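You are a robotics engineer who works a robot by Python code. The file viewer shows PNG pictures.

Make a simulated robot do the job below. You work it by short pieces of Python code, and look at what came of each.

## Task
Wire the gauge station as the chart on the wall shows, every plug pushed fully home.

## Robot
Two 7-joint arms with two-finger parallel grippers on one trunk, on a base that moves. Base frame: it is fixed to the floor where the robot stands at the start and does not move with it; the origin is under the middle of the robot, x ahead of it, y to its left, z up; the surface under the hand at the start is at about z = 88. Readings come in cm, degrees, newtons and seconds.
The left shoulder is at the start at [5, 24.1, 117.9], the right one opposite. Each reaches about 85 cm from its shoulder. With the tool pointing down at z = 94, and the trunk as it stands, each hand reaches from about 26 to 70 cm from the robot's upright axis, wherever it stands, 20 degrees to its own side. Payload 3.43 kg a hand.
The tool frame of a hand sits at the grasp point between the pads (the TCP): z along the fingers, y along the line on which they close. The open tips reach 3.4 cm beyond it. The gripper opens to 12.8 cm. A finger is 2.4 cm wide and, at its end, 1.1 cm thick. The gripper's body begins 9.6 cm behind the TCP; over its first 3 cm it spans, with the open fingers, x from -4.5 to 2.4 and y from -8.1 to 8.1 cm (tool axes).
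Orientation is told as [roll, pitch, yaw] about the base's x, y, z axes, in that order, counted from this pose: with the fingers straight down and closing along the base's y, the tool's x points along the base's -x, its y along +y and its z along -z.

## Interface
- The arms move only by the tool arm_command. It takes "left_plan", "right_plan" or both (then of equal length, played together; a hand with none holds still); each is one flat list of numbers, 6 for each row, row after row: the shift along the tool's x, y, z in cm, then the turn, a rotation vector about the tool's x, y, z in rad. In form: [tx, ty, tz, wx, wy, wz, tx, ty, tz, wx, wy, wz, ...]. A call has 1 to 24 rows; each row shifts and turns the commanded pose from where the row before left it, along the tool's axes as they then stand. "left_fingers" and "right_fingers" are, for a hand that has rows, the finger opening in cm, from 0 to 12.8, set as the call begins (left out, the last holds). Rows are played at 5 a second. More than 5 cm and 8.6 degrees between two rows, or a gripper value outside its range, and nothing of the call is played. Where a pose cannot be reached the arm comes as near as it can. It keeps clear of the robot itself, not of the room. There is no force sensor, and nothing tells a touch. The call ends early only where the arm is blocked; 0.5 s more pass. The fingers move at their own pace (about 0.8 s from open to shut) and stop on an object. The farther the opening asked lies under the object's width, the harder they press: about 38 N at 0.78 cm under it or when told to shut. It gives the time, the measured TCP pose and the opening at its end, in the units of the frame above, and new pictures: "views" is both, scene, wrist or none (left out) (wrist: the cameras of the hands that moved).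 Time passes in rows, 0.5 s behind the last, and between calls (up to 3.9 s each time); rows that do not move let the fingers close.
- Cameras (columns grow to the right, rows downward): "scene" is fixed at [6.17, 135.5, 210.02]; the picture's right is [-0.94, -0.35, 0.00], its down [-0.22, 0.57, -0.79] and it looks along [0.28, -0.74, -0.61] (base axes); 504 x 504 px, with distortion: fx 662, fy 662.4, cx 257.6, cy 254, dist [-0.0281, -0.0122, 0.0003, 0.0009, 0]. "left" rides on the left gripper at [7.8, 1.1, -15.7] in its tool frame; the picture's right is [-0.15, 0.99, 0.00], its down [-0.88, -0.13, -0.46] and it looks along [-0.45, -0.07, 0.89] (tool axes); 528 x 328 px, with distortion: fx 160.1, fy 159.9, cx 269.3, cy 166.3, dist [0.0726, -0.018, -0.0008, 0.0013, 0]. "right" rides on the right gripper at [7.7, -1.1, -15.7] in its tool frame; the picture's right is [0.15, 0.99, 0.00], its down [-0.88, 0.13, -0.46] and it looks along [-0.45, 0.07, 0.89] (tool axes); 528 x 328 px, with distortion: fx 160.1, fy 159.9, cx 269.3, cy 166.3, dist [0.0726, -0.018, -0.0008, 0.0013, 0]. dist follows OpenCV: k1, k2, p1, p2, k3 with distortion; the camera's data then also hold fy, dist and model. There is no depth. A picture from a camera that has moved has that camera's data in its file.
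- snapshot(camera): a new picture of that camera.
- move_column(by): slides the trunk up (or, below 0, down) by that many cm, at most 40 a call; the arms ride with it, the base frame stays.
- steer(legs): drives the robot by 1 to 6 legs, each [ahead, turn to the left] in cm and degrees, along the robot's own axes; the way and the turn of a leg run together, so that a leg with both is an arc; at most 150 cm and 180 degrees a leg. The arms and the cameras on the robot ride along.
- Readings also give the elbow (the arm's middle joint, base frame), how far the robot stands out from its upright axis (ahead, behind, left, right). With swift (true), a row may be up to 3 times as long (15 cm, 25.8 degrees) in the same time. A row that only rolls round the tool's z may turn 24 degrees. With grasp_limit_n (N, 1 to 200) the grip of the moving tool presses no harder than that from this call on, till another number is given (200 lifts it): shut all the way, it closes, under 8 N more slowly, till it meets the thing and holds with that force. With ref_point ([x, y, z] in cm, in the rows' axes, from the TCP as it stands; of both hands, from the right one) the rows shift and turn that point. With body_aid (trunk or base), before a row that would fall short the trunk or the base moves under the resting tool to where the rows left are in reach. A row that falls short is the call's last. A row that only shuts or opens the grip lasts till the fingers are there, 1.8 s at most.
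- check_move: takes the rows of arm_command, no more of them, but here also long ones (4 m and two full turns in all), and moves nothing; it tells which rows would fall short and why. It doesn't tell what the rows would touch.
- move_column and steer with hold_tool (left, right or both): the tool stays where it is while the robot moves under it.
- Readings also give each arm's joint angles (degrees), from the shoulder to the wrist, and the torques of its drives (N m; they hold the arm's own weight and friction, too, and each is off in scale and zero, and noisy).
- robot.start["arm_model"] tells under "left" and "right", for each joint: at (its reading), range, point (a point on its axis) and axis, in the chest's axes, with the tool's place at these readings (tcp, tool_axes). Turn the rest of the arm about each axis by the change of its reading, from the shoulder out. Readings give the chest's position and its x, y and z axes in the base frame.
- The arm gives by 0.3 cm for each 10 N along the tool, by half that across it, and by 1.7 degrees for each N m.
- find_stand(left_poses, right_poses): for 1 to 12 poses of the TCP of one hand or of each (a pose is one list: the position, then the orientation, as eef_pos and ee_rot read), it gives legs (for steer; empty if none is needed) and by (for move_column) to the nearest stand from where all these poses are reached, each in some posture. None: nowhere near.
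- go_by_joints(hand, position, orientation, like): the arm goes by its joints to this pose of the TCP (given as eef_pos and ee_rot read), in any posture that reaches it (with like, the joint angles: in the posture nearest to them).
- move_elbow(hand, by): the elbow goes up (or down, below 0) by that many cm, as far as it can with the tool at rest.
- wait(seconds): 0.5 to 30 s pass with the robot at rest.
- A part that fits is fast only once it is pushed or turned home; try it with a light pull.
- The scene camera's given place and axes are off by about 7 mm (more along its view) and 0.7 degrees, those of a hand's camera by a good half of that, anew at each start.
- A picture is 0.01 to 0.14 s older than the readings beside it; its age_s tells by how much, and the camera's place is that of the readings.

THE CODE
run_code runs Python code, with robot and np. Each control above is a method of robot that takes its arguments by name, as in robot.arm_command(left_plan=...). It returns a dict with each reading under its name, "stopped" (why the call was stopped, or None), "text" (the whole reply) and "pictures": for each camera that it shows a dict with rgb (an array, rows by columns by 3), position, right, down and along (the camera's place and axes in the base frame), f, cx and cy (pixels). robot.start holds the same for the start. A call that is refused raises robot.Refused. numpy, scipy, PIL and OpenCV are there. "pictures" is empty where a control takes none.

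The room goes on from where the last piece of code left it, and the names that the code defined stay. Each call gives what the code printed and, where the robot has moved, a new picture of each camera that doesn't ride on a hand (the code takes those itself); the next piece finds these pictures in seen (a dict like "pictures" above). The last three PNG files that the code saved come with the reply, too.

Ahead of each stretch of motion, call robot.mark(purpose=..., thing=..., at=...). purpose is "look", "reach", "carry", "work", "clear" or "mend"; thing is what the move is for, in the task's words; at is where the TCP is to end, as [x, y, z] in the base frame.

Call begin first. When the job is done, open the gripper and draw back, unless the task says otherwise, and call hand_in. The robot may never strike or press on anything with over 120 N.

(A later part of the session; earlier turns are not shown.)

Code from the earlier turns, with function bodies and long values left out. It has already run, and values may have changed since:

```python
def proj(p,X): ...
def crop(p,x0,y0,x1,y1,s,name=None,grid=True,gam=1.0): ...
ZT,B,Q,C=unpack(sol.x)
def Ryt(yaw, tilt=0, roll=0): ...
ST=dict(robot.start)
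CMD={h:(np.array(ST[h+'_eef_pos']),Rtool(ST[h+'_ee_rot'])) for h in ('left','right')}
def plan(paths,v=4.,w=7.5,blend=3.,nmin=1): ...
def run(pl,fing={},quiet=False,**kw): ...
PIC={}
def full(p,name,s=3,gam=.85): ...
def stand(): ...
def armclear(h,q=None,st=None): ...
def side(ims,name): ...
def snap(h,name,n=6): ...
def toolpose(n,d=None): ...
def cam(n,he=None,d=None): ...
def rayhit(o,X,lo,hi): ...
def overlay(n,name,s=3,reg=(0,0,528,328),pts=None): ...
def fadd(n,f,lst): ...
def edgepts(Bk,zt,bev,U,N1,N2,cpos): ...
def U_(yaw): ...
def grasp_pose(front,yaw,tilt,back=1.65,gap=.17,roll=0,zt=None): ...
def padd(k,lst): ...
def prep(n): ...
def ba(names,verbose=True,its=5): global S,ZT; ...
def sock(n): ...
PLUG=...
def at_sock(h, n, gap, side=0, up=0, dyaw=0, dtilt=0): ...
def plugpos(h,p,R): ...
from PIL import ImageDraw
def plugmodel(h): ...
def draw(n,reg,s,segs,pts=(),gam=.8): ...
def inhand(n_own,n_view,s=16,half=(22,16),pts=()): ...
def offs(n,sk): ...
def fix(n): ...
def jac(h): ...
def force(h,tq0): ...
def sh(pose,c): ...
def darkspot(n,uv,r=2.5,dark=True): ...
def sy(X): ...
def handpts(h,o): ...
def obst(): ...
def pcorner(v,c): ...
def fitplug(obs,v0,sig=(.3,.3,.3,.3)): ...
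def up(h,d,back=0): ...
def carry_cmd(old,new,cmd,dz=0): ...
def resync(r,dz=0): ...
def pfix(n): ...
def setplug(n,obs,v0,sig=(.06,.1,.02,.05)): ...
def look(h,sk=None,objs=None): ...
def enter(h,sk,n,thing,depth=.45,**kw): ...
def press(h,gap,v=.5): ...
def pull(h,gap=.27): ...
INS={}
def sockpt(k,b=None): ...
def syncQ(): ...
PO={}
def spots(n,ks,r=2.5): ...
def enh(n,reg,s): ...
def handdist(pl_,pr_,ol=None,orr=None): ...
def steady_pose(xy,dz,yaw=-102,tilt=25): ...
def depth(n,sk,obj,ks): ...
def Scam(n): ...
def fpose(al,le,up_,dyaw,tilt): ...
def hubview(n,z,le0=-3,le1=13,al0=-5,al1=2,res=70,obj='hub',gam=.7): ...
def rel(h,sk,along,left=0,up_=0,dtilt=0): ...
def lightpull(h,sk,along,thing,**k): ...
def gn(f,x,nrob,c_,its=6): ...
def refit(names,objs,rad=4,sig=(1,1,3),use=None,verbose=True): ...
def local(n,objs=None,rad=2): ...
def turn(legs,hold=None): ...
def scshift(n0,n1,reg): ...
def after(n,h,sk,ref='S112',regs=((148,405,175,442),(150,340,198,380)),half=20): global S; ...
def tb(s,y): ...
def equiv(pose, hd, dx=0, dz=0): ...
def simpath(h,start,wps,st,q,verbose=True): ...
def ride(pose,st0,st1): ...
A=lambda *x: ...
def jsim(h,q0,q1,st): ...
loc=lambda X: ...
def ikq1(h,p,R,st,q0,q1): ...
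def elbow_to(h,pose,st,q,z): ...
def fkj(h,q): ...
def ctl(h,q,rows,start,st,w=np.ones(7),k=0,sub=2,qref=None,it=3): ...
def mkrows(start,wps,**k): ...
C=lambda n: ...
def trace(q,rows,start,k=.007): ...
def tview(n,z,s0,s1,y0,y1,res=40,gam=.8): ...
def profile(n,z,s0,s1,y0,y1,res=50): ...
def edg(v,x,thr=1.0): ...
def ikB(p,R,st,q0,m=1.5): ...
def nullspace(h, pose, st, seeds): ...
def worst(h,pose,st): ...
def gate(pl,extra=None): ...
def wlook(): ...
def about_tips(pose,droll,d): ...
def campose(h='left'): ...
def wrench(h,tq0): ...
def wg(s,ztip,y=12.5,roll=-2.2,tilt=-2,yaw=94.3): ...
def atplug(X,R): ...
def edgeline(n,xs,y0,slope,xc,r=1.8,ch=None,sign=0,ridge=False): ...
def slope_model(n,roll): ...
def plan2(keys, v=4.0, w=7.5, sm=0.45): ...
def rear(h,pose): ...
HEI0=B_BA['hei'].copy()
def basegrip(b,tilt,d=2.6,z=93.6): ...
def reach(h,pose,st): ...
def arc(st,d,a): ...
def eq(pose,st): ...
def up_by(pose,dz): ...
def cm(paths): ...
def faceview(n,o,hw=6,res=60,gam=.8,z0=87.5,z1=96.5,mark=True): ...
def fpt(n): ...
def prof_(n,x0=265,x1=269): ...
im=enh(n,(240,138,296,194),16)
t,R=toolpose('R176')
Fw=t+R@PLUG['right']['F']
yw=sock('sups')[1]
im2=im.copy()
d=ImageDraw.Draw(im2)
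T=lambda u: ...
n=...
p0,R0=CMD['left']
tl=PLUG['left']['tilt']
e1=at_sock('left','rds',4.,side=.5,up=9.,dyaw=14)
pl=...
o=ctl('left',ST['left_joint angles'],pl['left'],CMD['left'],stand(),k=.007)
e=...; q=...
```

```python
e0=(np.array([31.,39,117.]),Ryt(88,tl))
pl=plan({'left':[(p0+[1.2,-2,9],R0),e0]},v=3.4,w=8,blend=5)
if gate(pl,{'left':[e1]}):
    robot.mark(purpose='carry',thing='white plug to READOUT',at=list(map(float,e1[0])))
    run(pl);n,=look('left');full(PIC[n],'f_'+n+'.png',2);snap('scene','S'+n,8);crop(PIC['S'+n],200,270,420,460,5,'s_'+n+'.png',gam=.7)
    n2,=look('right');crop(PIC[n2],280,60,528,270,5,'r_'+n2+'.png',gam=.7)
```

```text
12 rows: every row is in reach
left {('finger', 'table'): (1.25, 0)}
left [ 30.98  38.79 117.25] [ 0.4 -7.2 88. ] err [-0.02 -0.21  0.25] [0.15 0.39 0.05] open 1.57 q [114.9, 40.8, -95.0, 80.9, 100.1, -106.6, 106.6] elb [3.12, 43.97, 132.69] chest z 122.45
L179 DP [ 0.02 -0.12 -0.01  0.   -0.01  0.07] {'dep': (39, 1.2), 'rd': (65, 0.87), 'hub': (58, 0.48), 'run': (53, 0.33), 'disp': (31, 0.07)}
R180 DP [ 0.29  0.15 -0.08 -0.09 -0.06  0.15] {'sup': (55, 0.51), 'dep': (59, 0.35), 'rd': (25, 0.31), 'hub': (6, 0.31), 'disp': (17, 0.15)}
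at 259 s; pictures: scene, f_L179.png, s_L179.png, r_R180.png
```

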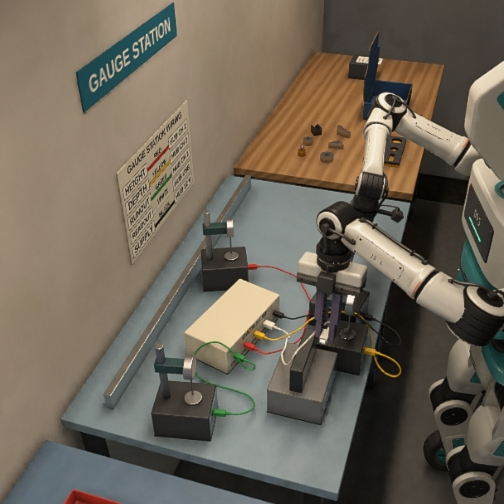

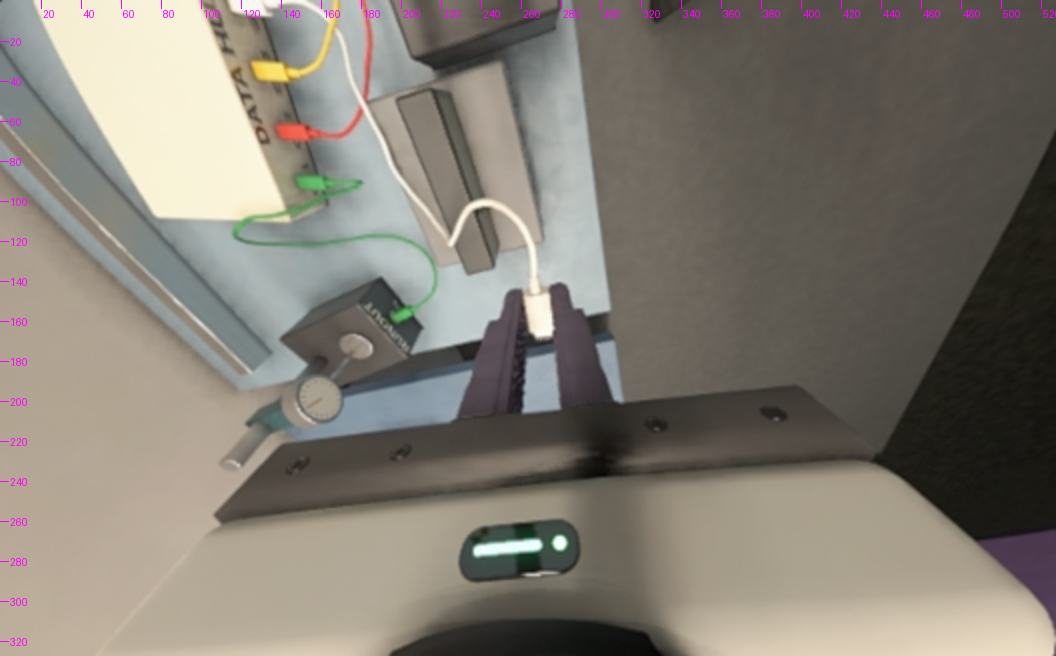

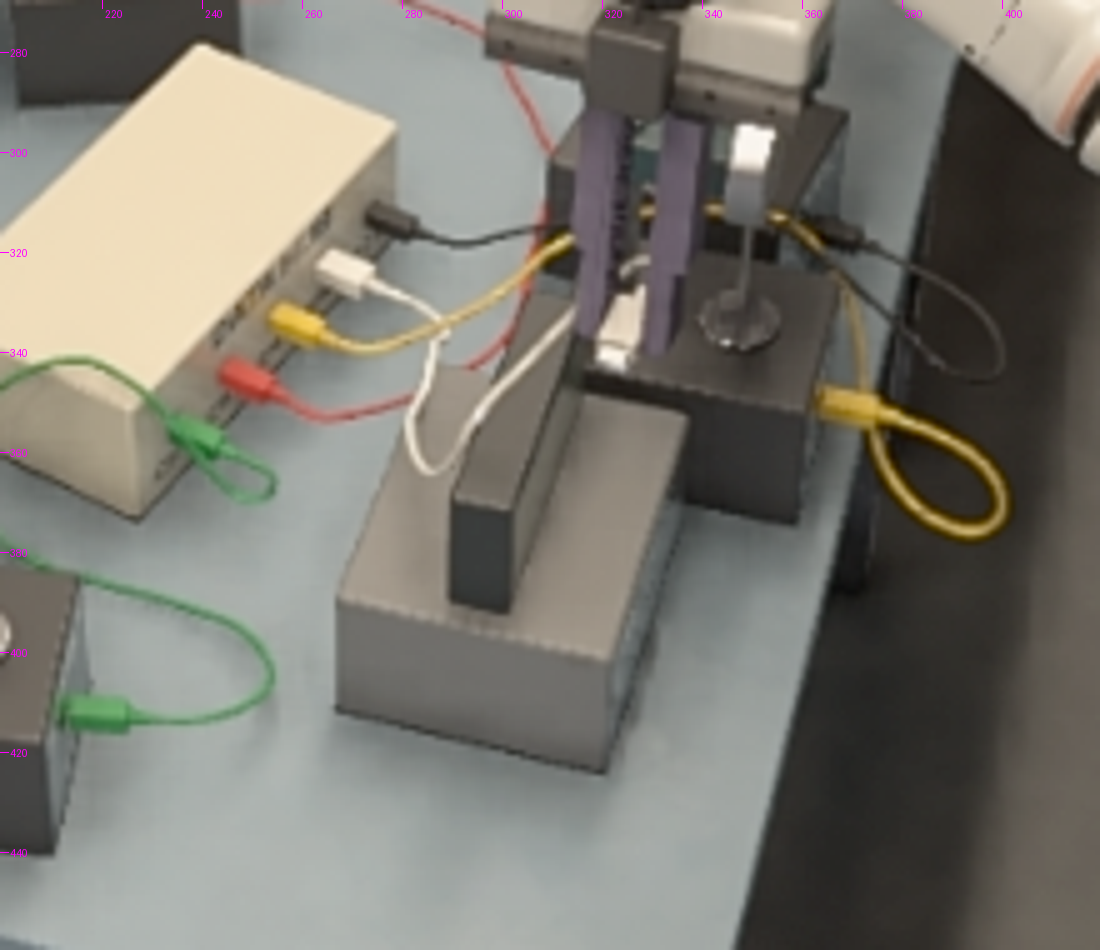

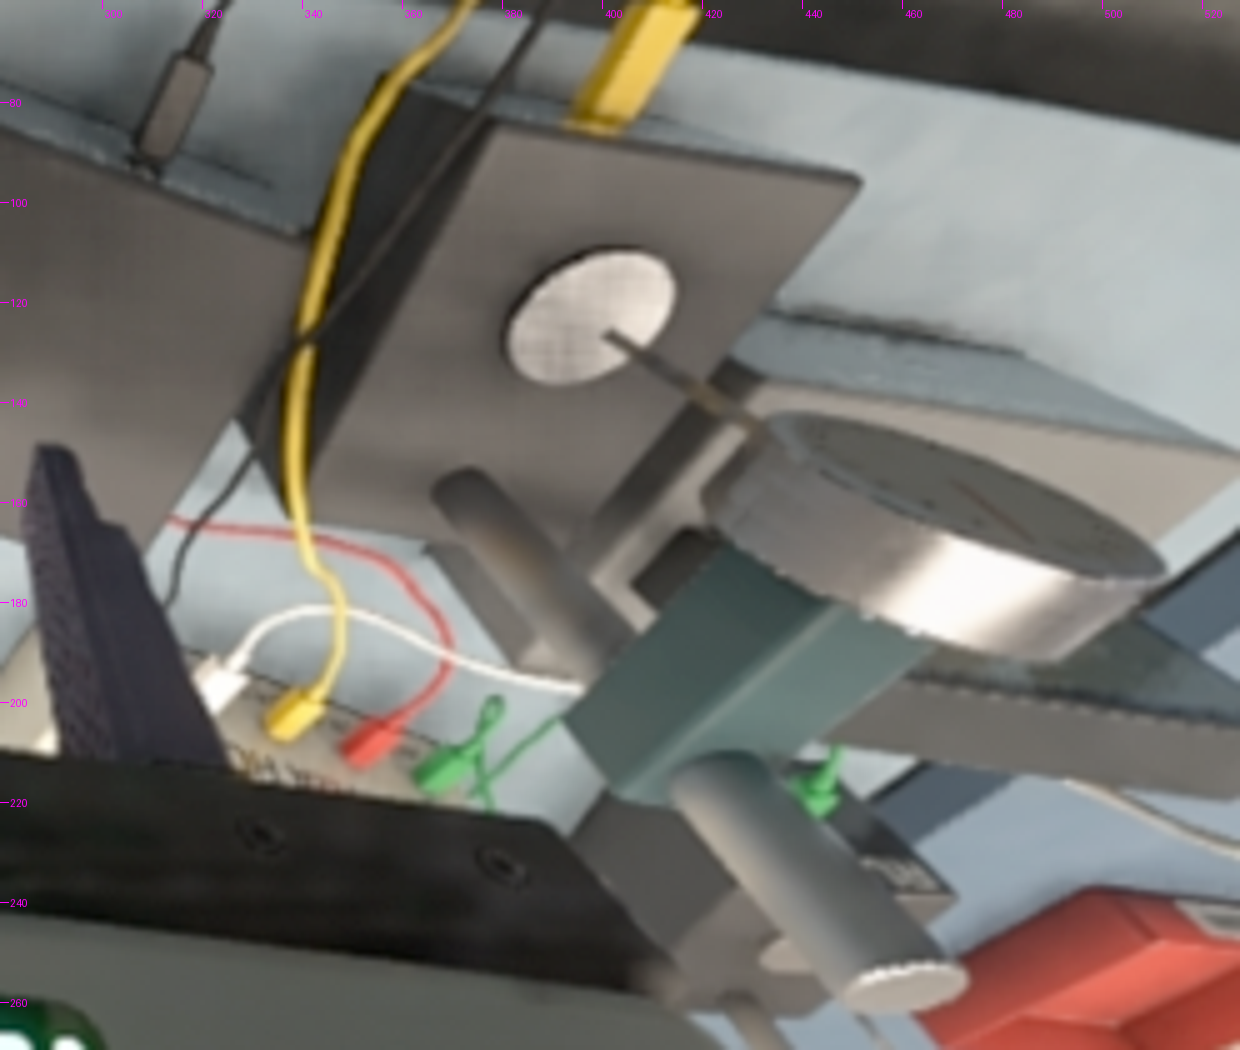

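```python
e1=at_sock('left','rds',4.5,side=-.5,up=8.,dyaw=14)
pl=plan({'left':[(np.array([24.5,30.,118.]),Ryt(58,tl)),(np.array([22.8,31.5,110.5]),Ryt(28,tl)),e1]},v=2.8,w=7.5,blend=4)
print([round(float(np.linalg.norm(rear('left',p)-[50.2,18.5,92])),1) for p in pl['left']])
if gate(pl,{'left':[at_sock('left','rds',2.2)]}):
    robot.mark(purpose='carry',thing='white plug to READOUT',at=list(map(float,e1[0])))
    run(pl);n,=look('left');full(PIC[n],'f_'+n+'.png',3);snap('scene','S'+n,8);crop(PIC['S'+n],200,270,420,460,5,'s_'+n+'.png',gam=.7)
    n2,=look('right');crop(PIC[n2],280,0,528,270,4,'r_'+n2+'.png',gam=.7)
```

```text
[35.4, 35.4, 35.6, 35.9, 36.2, 36.0, 35.4, 34.9, 34.4, 33.3, 32.0, 31.1, 30.6]
13 rows: every row is in reach
left {}
left [ 24.36  31.89 103.15] [ 0.1 -7.1 17.7] err [ 0.01 -0.08  0.13] [ 0.11 -0.    0.03] open 1.59 q [100.1, 57.0, -94.0, 117.5, 90.9, -87.7, 57.0] elb [-3.0, 48.32, 125.87] chest z 122.51
L181 DP [ 0.01 -0.02  0.01 -0.04  0.   -0.11] {'sup': (36, 0.15), 'dep': (61, 0.39), 'rd': (22, 0.29)}
R182 DP [-0.04  0.02  0.03 -0.05 -0.09 -0.17] {'sup': (58, 0.52), 'dep': (47, 0.78), 'rd': (29, 0.59), 'hub': (6, 0.29), 'disp': (9, 0.1)}
at 262 s; pictures: scene, f_L181.png, s_L181.png, r_R182.png
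```

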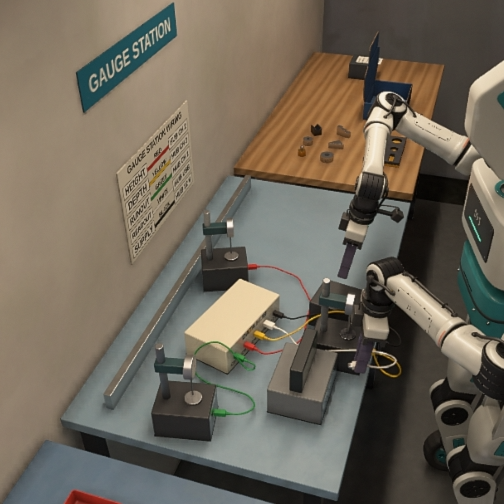

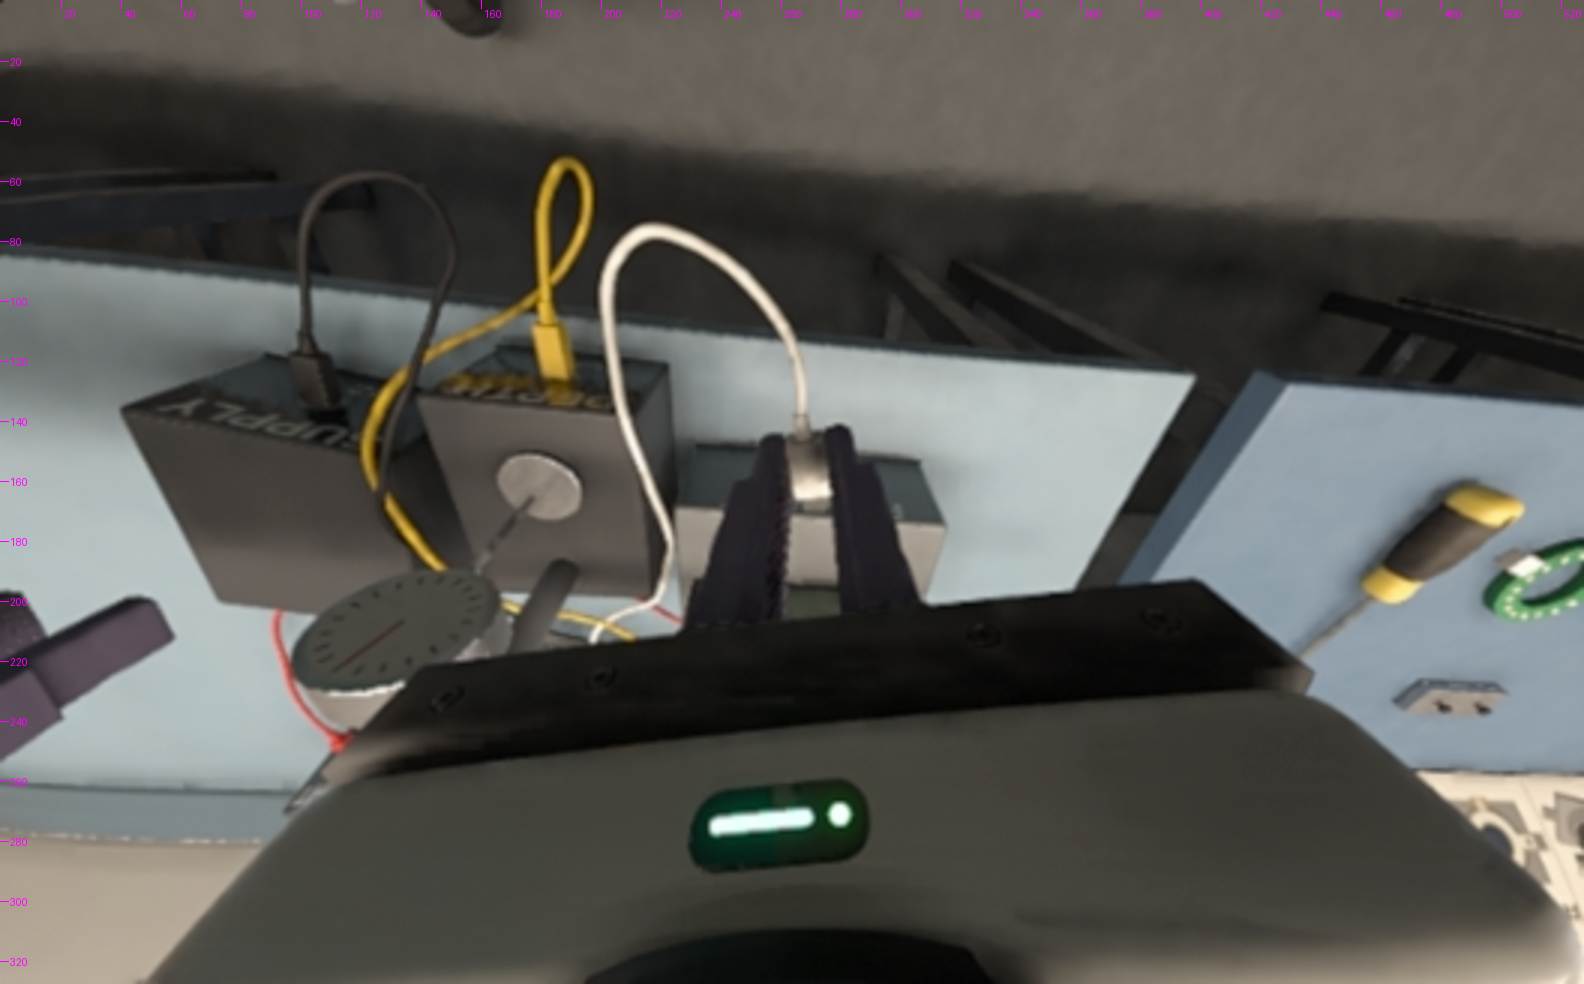

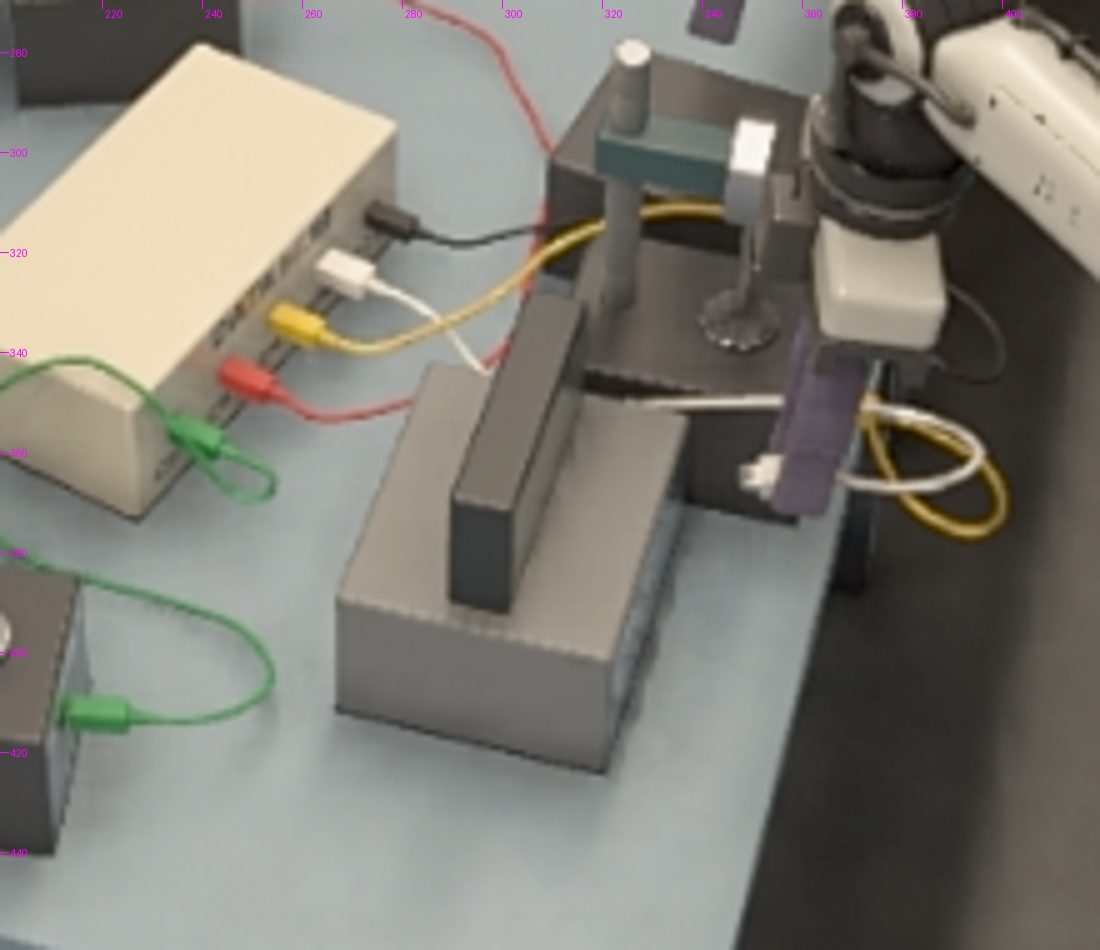

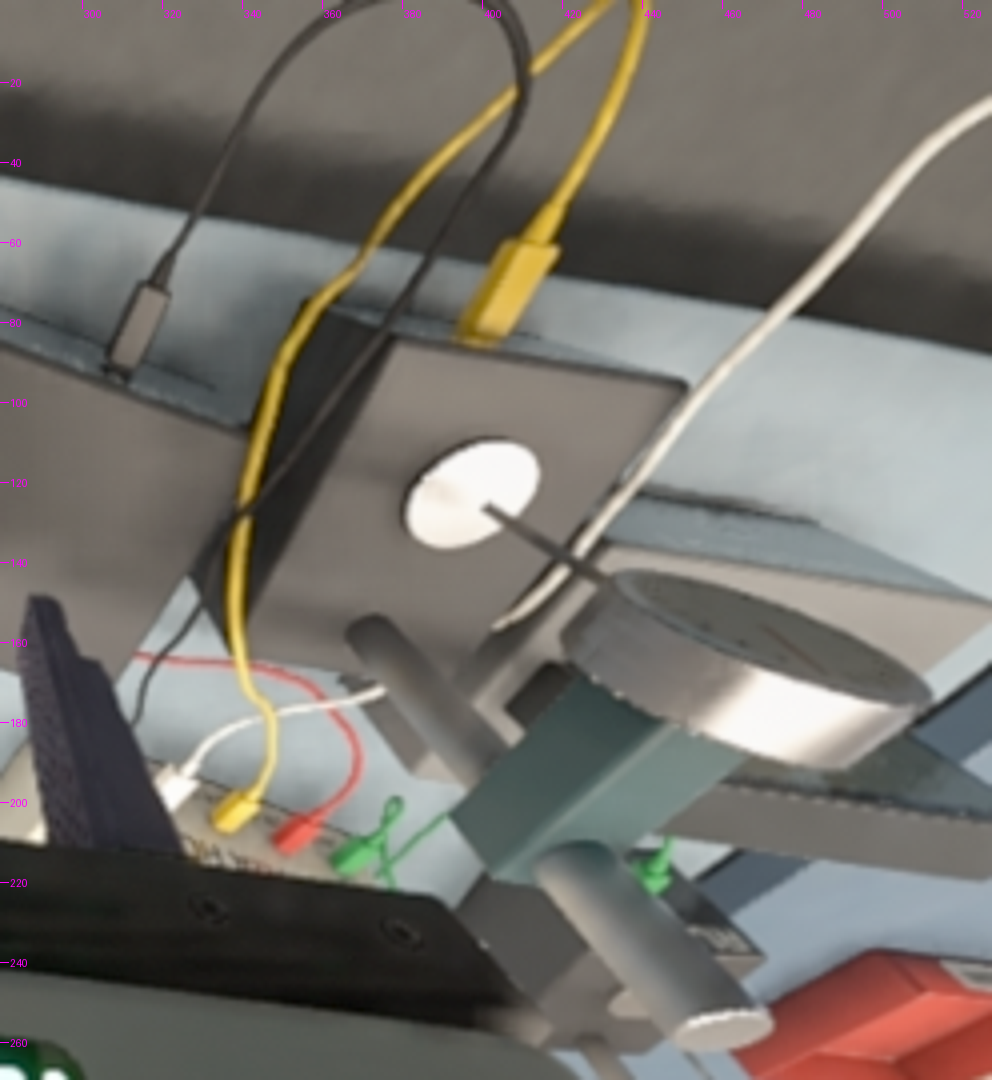

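```python
refit(['L181','R158','R177'],['rd'],2)
c_=fix('L181');print(c_)
t=sh(at_sock('left','rds',2.1,up=.0),c_)
pl=plan({'left':[sh(at_sock('left','rds',3.3,up=1.,dyaw=2),c_),t]},v=2.2,w=5,blend=1.5,nmin=5)
if gate(pl):
    robot.mark(purpose='carry',thing='white plug to READOUT',at=list(map(float,t[0])))
    run(pl);n,s_,t_=look('left','rds');snap('left',n,16);full(PIC[n],'f_'+n+'.png',2)
    after(n,'left','rds','S'+'L181',regs=())
```

```text
rd [30.82 33.33  3.39] moved [ 0.04 -0.1  -0.62]
L181 DP [ 0.03 -0.06 -0.02 -0.04  0.   -0.12] {'sup': (36, 0.18), 'dep': (60, 0.47), 'rd': (21, 0.19)}
R158 DP [ 0.24  0.08  0.01  0.01 -0.03  0.14] {'sup': (45, 0.28), 'dep': (8, 0.29), 'rd': (21, 0.17)}
R177 DP [ 0.19 -0.06 -0.01 -0.02 -0.02 -0.04] {'sup': (8, 0.27), 'dep': (43, 0.19), 'rd': (24, 0.18)}
[ 0.01  0.13 -0.17]
5 rows: every row is in reach
left {}
left [26.53 33.16 94.99] [ 0.3 -7.   3.5] err [-0.04 -0.04  0.13] [0.29 0.08 0.15] open 1.59 q [92.7, 55.4, -100.5, 111.4, 83.7, -76.5, 39.4] elb [-1.63, 48.32, 122.69] chest z 122.24
L183 DP [ 0.28 -0.04 -0.02 -0.07 -0.06 -0.4 ] {'sup': (18, 0.23), 'dep': (39, 0.57), 'rd': (16, 0.38)}
L183 rds shoulder (along,left,up) [-1.94  0.12 -0.06] tip [-1.04  0.12 -0.06] est-cmd [ 0.14 -0.01  0.11]
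at 263 s; pictures: scene, f_L183.png, c_L183.png, d_L183.png
```

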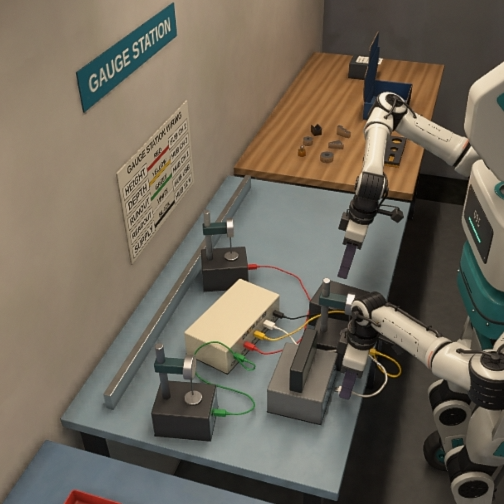

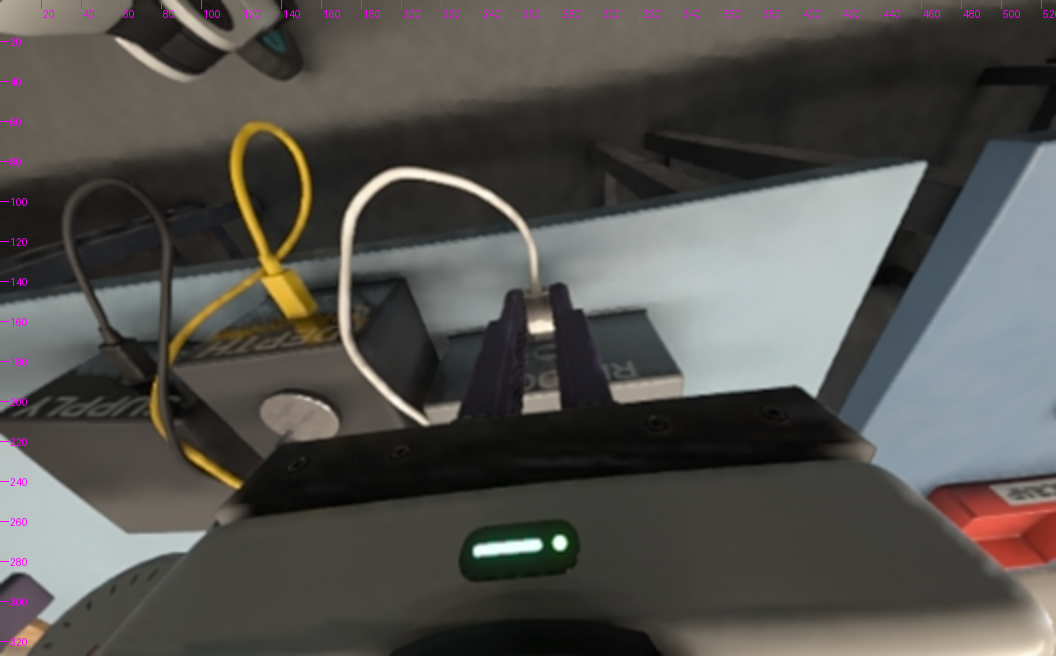

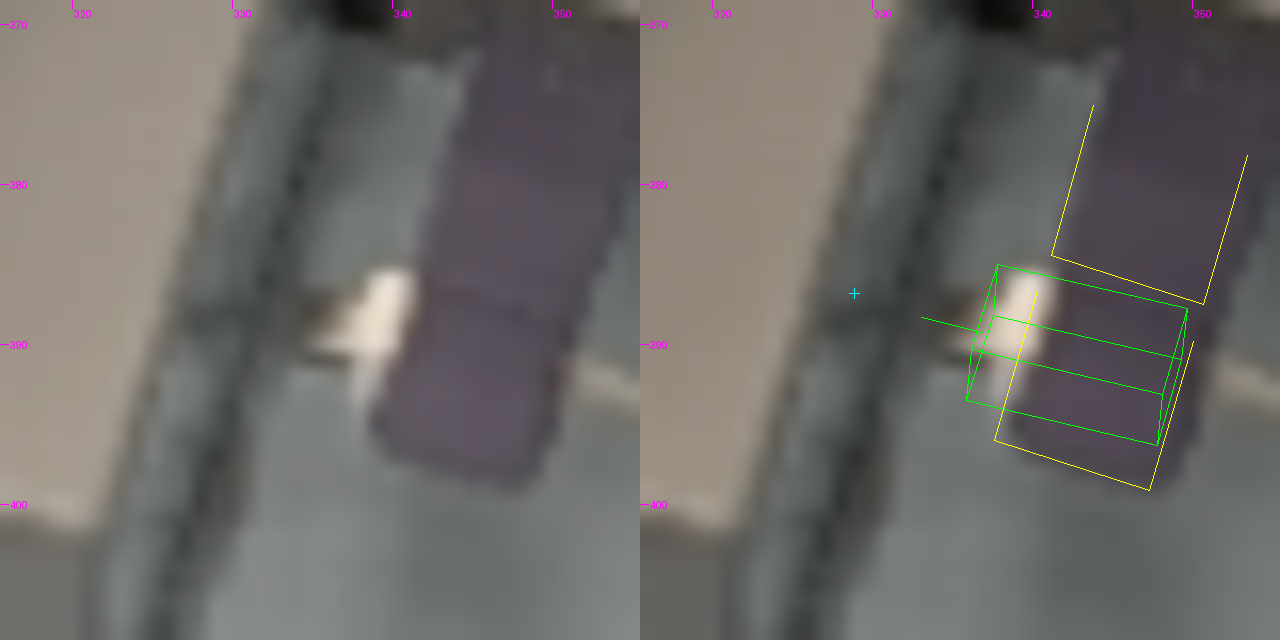

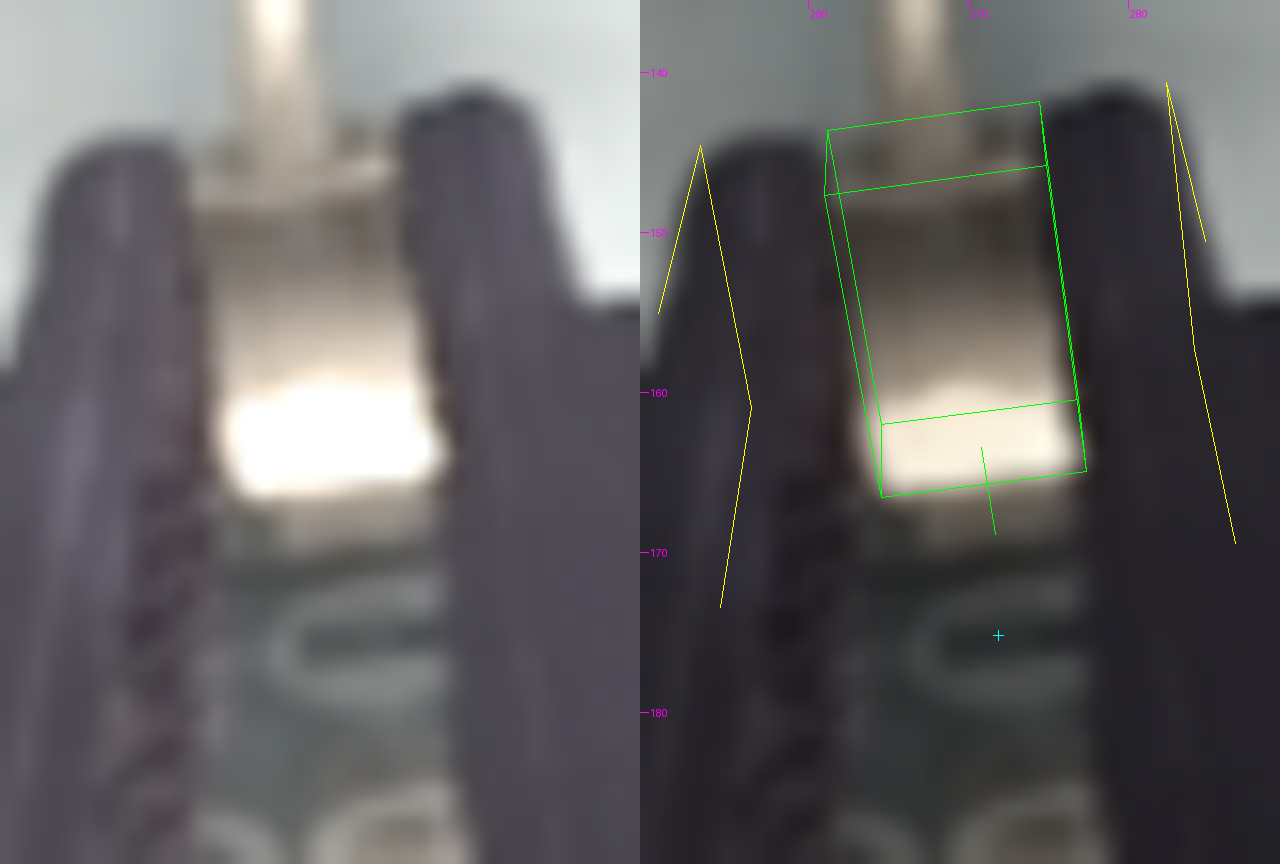

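```python
PO['L183']={'rds':np.array([272.75,175.3])}
refit(['L183','L181','R158','L165'],['rd'],2);offs('L183','rds')
n,F,t_=enter('left','rds','L183','white plug into READOUT',.5,up=.0)
side([enh(n,(250,138,290,192),16),inhand(n,n,16,(20,27),[sock('rds')[0]])],'d_'+n+'.png');snap('scene','S'+n,10)
```

```text
rd [30.87 33.45  3.82] moved [ 0.08  0.02 -0.19]
L183 DP [ 0.26 -0.01  0.02 -0.03 -0.07 -0.37] {'sup': (18, 0.24), 'dep': (40, 0.65), 'rd': (13, 0.4)}
L181 DP [-0.   -0.01  0.03 -0.04  0.01 -0.09] {'sup': (36, 0.14), 'dep': (61, 0.34), 'rd': (23, 0.33)}
R158 DP [ 0.2   0.08  0.02  0.   -0.04  0.24] {'sup': (44, 0.32), 'dep': (8, 0.29), 'rd': (21, 0.14)}
L165 DP [ 0.15 -0.2   0.01 -0.02 -0.01 -0.03] {'dep': (3, 0.75), 'rd': (51, 0.32), 'run': (5, 0.23), 'disp': (6, 0.18)}
L183 rds shoulder (along,left,up) [-2.01  0.04 -0.02] tip [-1.11  0.03 -0.02] est-cmd [0.12 0.02 0.14]
left [27.76 33.14 94.9 ] [ 0.3 -6.5  4.1] err [-0.42 -0.11  0.02] [0.26 0.58 0.32] open 1.59 q [92.4, 52.7, -100.0, 107.8, 84.5, -77.0, 38.9] elb [-0.38, 47.8, 122.71] chest z 122.24
force [ 5.12 -1.33 -0.39] 5.015927344602135
L184 DP [ 0.09  0.01  0.01 -0.02 -0.03 -0.  ] {'sup': (8, 0.32), 'dep': (37, 0.6), 'rd': (17, 0.1)}
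L184 rds shoulder (along,left,up) [-0.82 -0.06 -0.09] tip [ 0.08 -0.05 -0.1 ] est-cmd [-0.29 -0.04  0.05]
at 265 s; pictures: scene, d_L184.png
```

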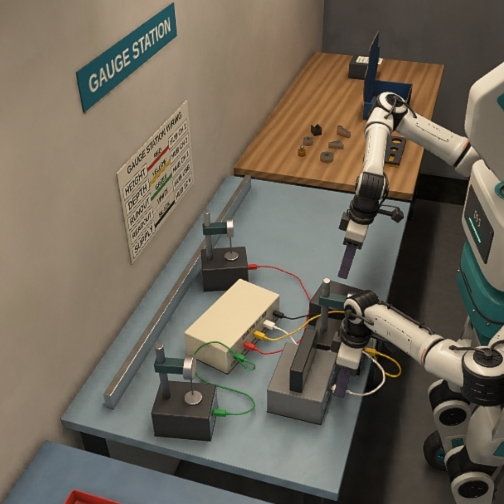

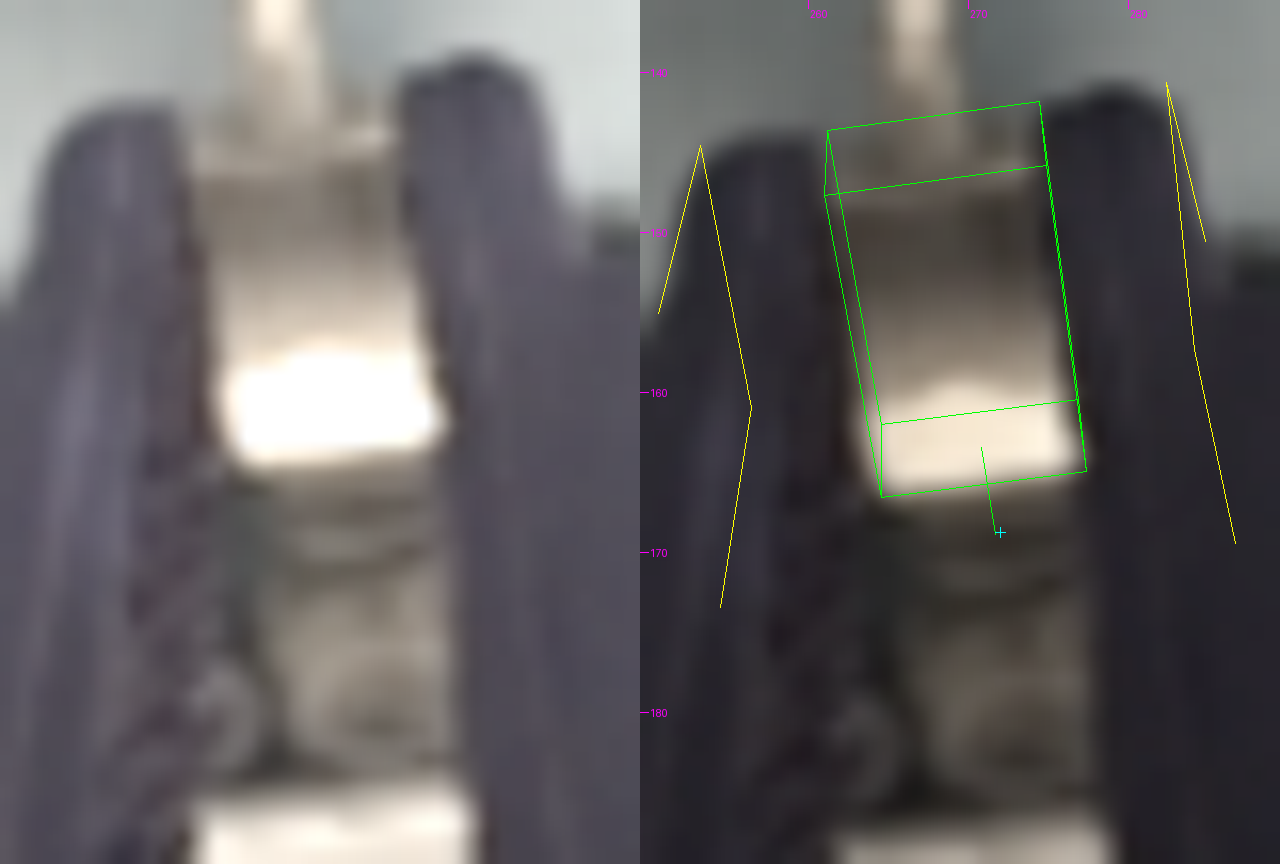

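```python
sk,c_,kw,thing=INS['left'];INS['left']=(sk,c_,dict(up=.06,dtilt=.6),thing)
n,F,s_=press('left',.05)
print('advance',fpt(n)-fpt('L184'));snap('scene','S'+n,10);print(scshift('SL184','S'+n,(262,385,310,425)))
side([enh('L184',(250,138,290,192),16),enh(n,(250,138,290,192),16)],'d_'+n+'.png')
```

```text
left [27.83 33.3  94.79] [ 0.3 -6.7  4.1] err [-0.67  0.03 -0.13] [0.23 0.98 0.32] open 1.59 q [92.3, 52.6, -99.9, 107.6, 84.3, -76.9, 38.9] elb [-0.38, 47.8, 122.71] chest z 122.27
force [ 8.57 -2.85  0.57] 8.36016436261175
L185 DP [ 0.23 -0.05  0.1  -0.05 -0.04 -0.23] {'sup': (10, 0.26), 'dep': (39, 0.44), 'rd': (21, 0.15)}
L185 rds shoulder (along,left,up) [-0.62  0.01 -0.05] tip [ 0.28  0.01 -0.06] est-cmd [-0.45  0.03  0.03]
advance [ 0.08  0.16 -0.1 ]
(array([ 0.  , -0.01]), 1.0)
at 265 s; pictures: scene, d_L185.png
```

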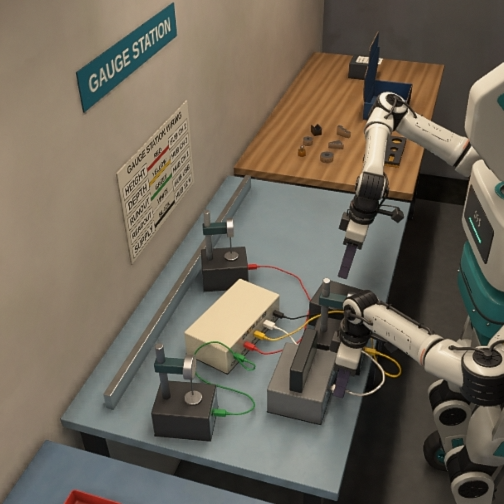

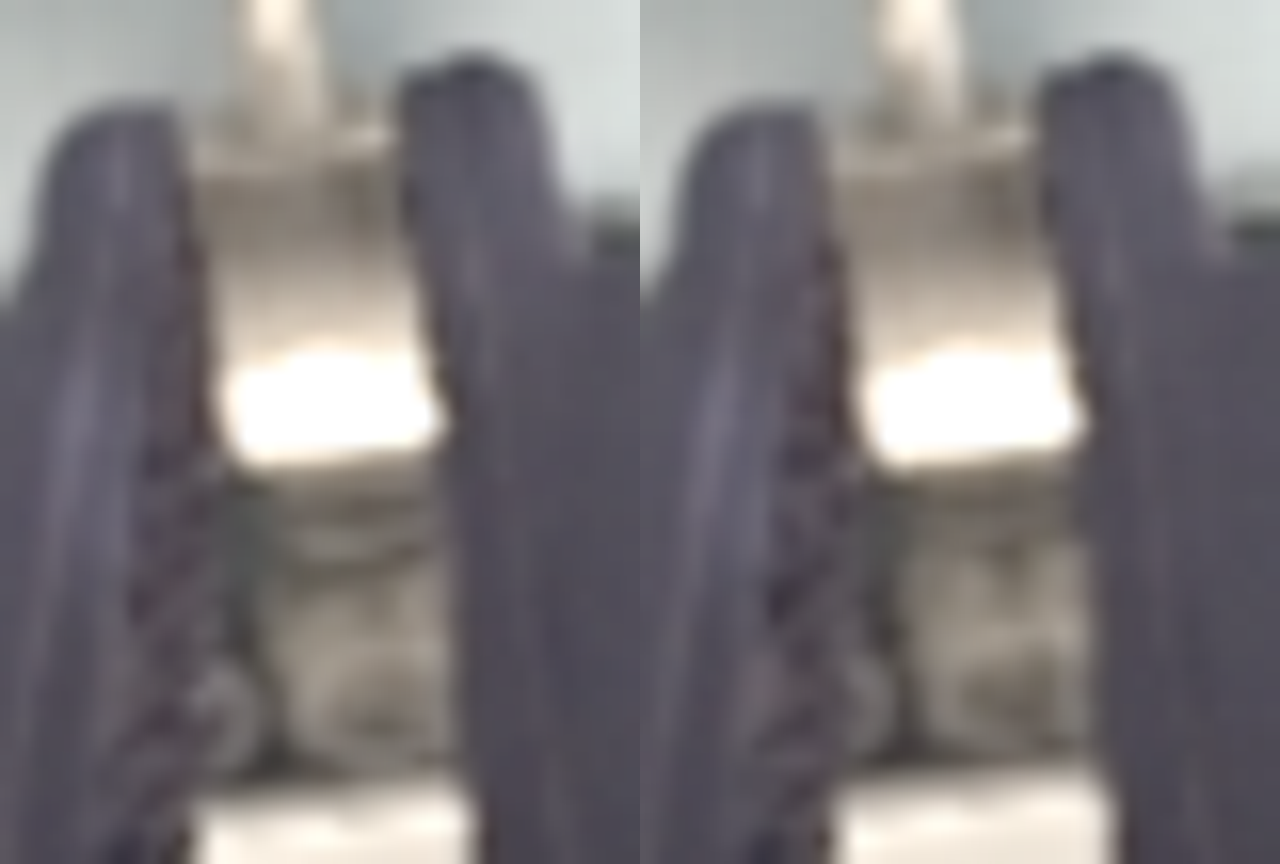

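```python
sk,c_,kw,thing=INS['left'];INS['left']=(sk,c_,dict(up=-.03,dtilt=1.4),thing)
n,F,s_=press('left',-1.05)
print('advance',fpt(n)-fpt('L185'));snap('scene','S'+n,10);print(scshift('SL184','S'+n,(262,385,310,425)))
side([enh('L185',(250,138,290,192),16),enh(n,(250,138,290,192),16)],'d_'+n+'.png')
after(n,'left','rds','SL184',regs=())
```

```text
left [28.53 33.31 94.95] [ 0.1 -6.8  4.1] err [-1.03 -0.03  0.15] [-0.02  1.67  0.3 ] open 1.57 q [91.9, 51.6, -99.6, 105.8, 84.6, -76.7, 38.1] elb [0.03, 47.8, 122.73] chest z 122.28
force [19.99 -1.49 -3.24] 19.8451045223012
L186 DP [ 0.21  0.05 -0.    0.04 -0.01 -0.13] {'sup': (9, 0.29), 'dep': (35, 0.67), 'rd': (25, 0.24)}
L186 rds shoulder (along,left,up) [-0.01  0.05 -0.09] tip [ 0.89  0.05 -0.09] est-cmd [-0.93  0.07  0.09]
advance [ 0.71 -0.    0.16]
(array([ 0.02, -0.01]), 1.0)
at 266 s; pictures: scene, c_L186.png, d_L186.png
```

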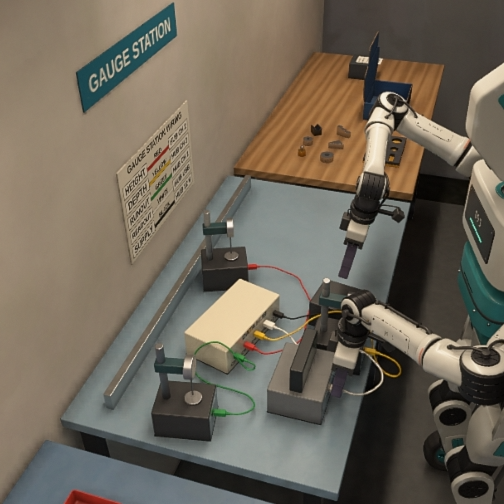

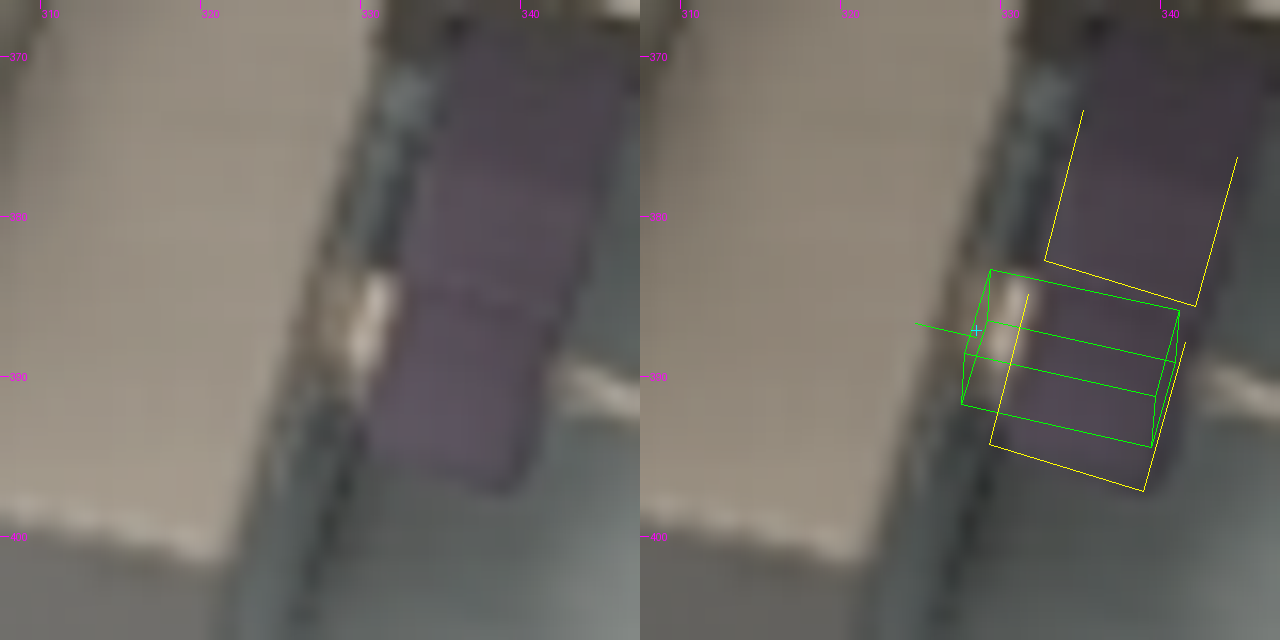

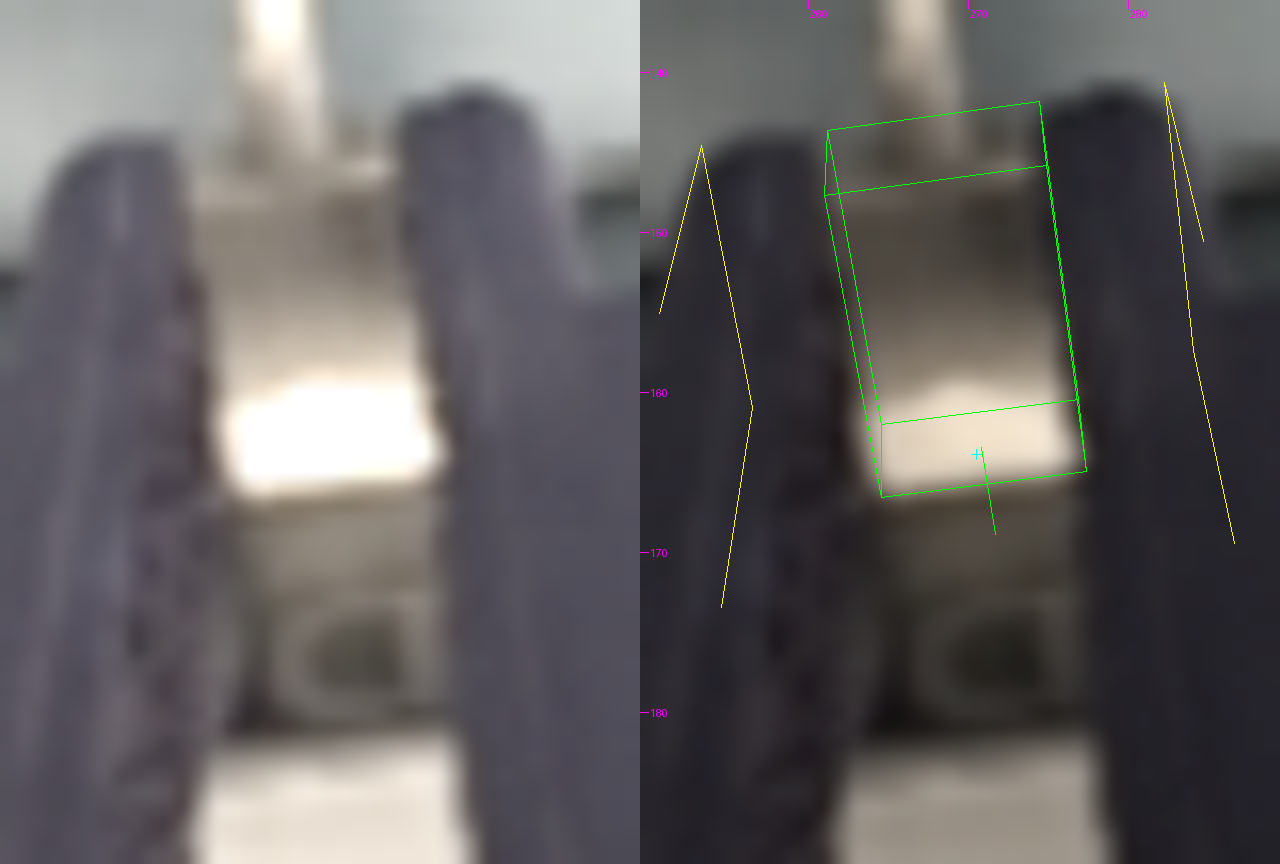

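```python
sk,c_,kw,thing=INS['left'];INS['left']=(sk,c_,dict(up=-.08,dtilt=1.7),thing)
n,F,s_=press('left',-1.25)
print('advance',fpt(n)-fpt('L186'));snap('scene','S'+n,10);print(scshift('SL184','S'+n,(262,385,310,425)),scshift('L186',n,(264,170,278,188)))
```

```text
left [28.54 33.29 94.95] [ 0.6 -6.8  4. ] err [-1.2  -0.06  0.22] [0.46 2.   0.26] open 1.57 q [91.9, 51.4, -99.6, 105.8, 84.4, -77.0, 38.3] elb [-0.09, 47.59, 122.52] chest z 122.27
force [22.2  -2.9  -5.63] 21.957009492728623
L187 DP [ 0.22  0.06 -0.02  0.02 -0.04 -0.08] {'sup': (8, 0.57), 'dep': (36, 0.68), 'rd': (24, 0.13)}
L187 rds shoulder (along,left,up) [ 0.01  0.05 -0.05] tip [ 0.91  0.05 -0.06] est-cmd [-1.12  0.07  0.17]
advance [0.01 0.01 0.  ]
(array([ 0.01, -0.  ]), 1.0) (array([-0.1 , -0.12]), 0.999)
at 267 s; pictures: scene
```

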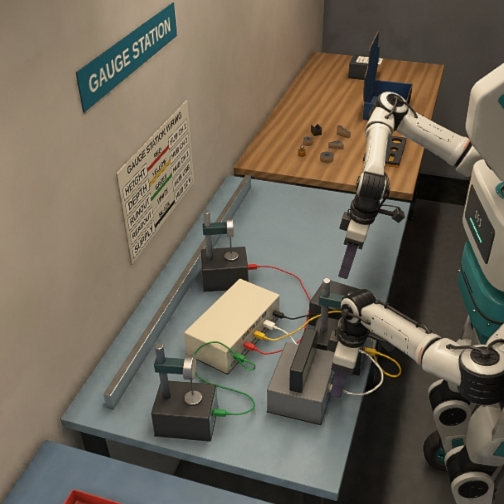

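```python
n=lightpull('left','rds',-1.4,'white plug in READOUT',up_=.07,dtilt=-1.7)
local(n);offs(n,'rds');print('moved',fpt(n)-fpt('L187'),scshift('L187',n,(264,170,278,188)))
side([enh('L187',(250,138,290,192),16),enh(n,(250,138,290,192),16)],'d_'+n+'.png')
```

```text
left [28.51 33.31 94.93] [ 0.3 -7.2  3.9] err [0.08 0.04 0.06] [ 0.31 -0.12  0.12] open 1.57 q [91.8, 52.5, -99.4, 107.2, 83.9, -76.5, 38.6] elb [-0.47, 47.74, 122.35] chest z 122.24
force [-1.82 -2.95  1.77] -2.008323475780116
L188 DP [ 0.21  0.01 -0.    0.02 -0.02 -0.15] {'sup': (9, 0.4), 'dep': (37, 0.68), 'rd': (27, 0.15)}
L188 rds shoulder (along,left,up) [ 0.02  0.06 -0.09] tip [ 0.92  0.06 -0.08] est-cmd [0.3  0.08 0.07]
moved [-0.01  0.   -0.01] (array([0.07, 0.17]), 0.998)
at 268 s; pictures: scene, d_L188.png
```

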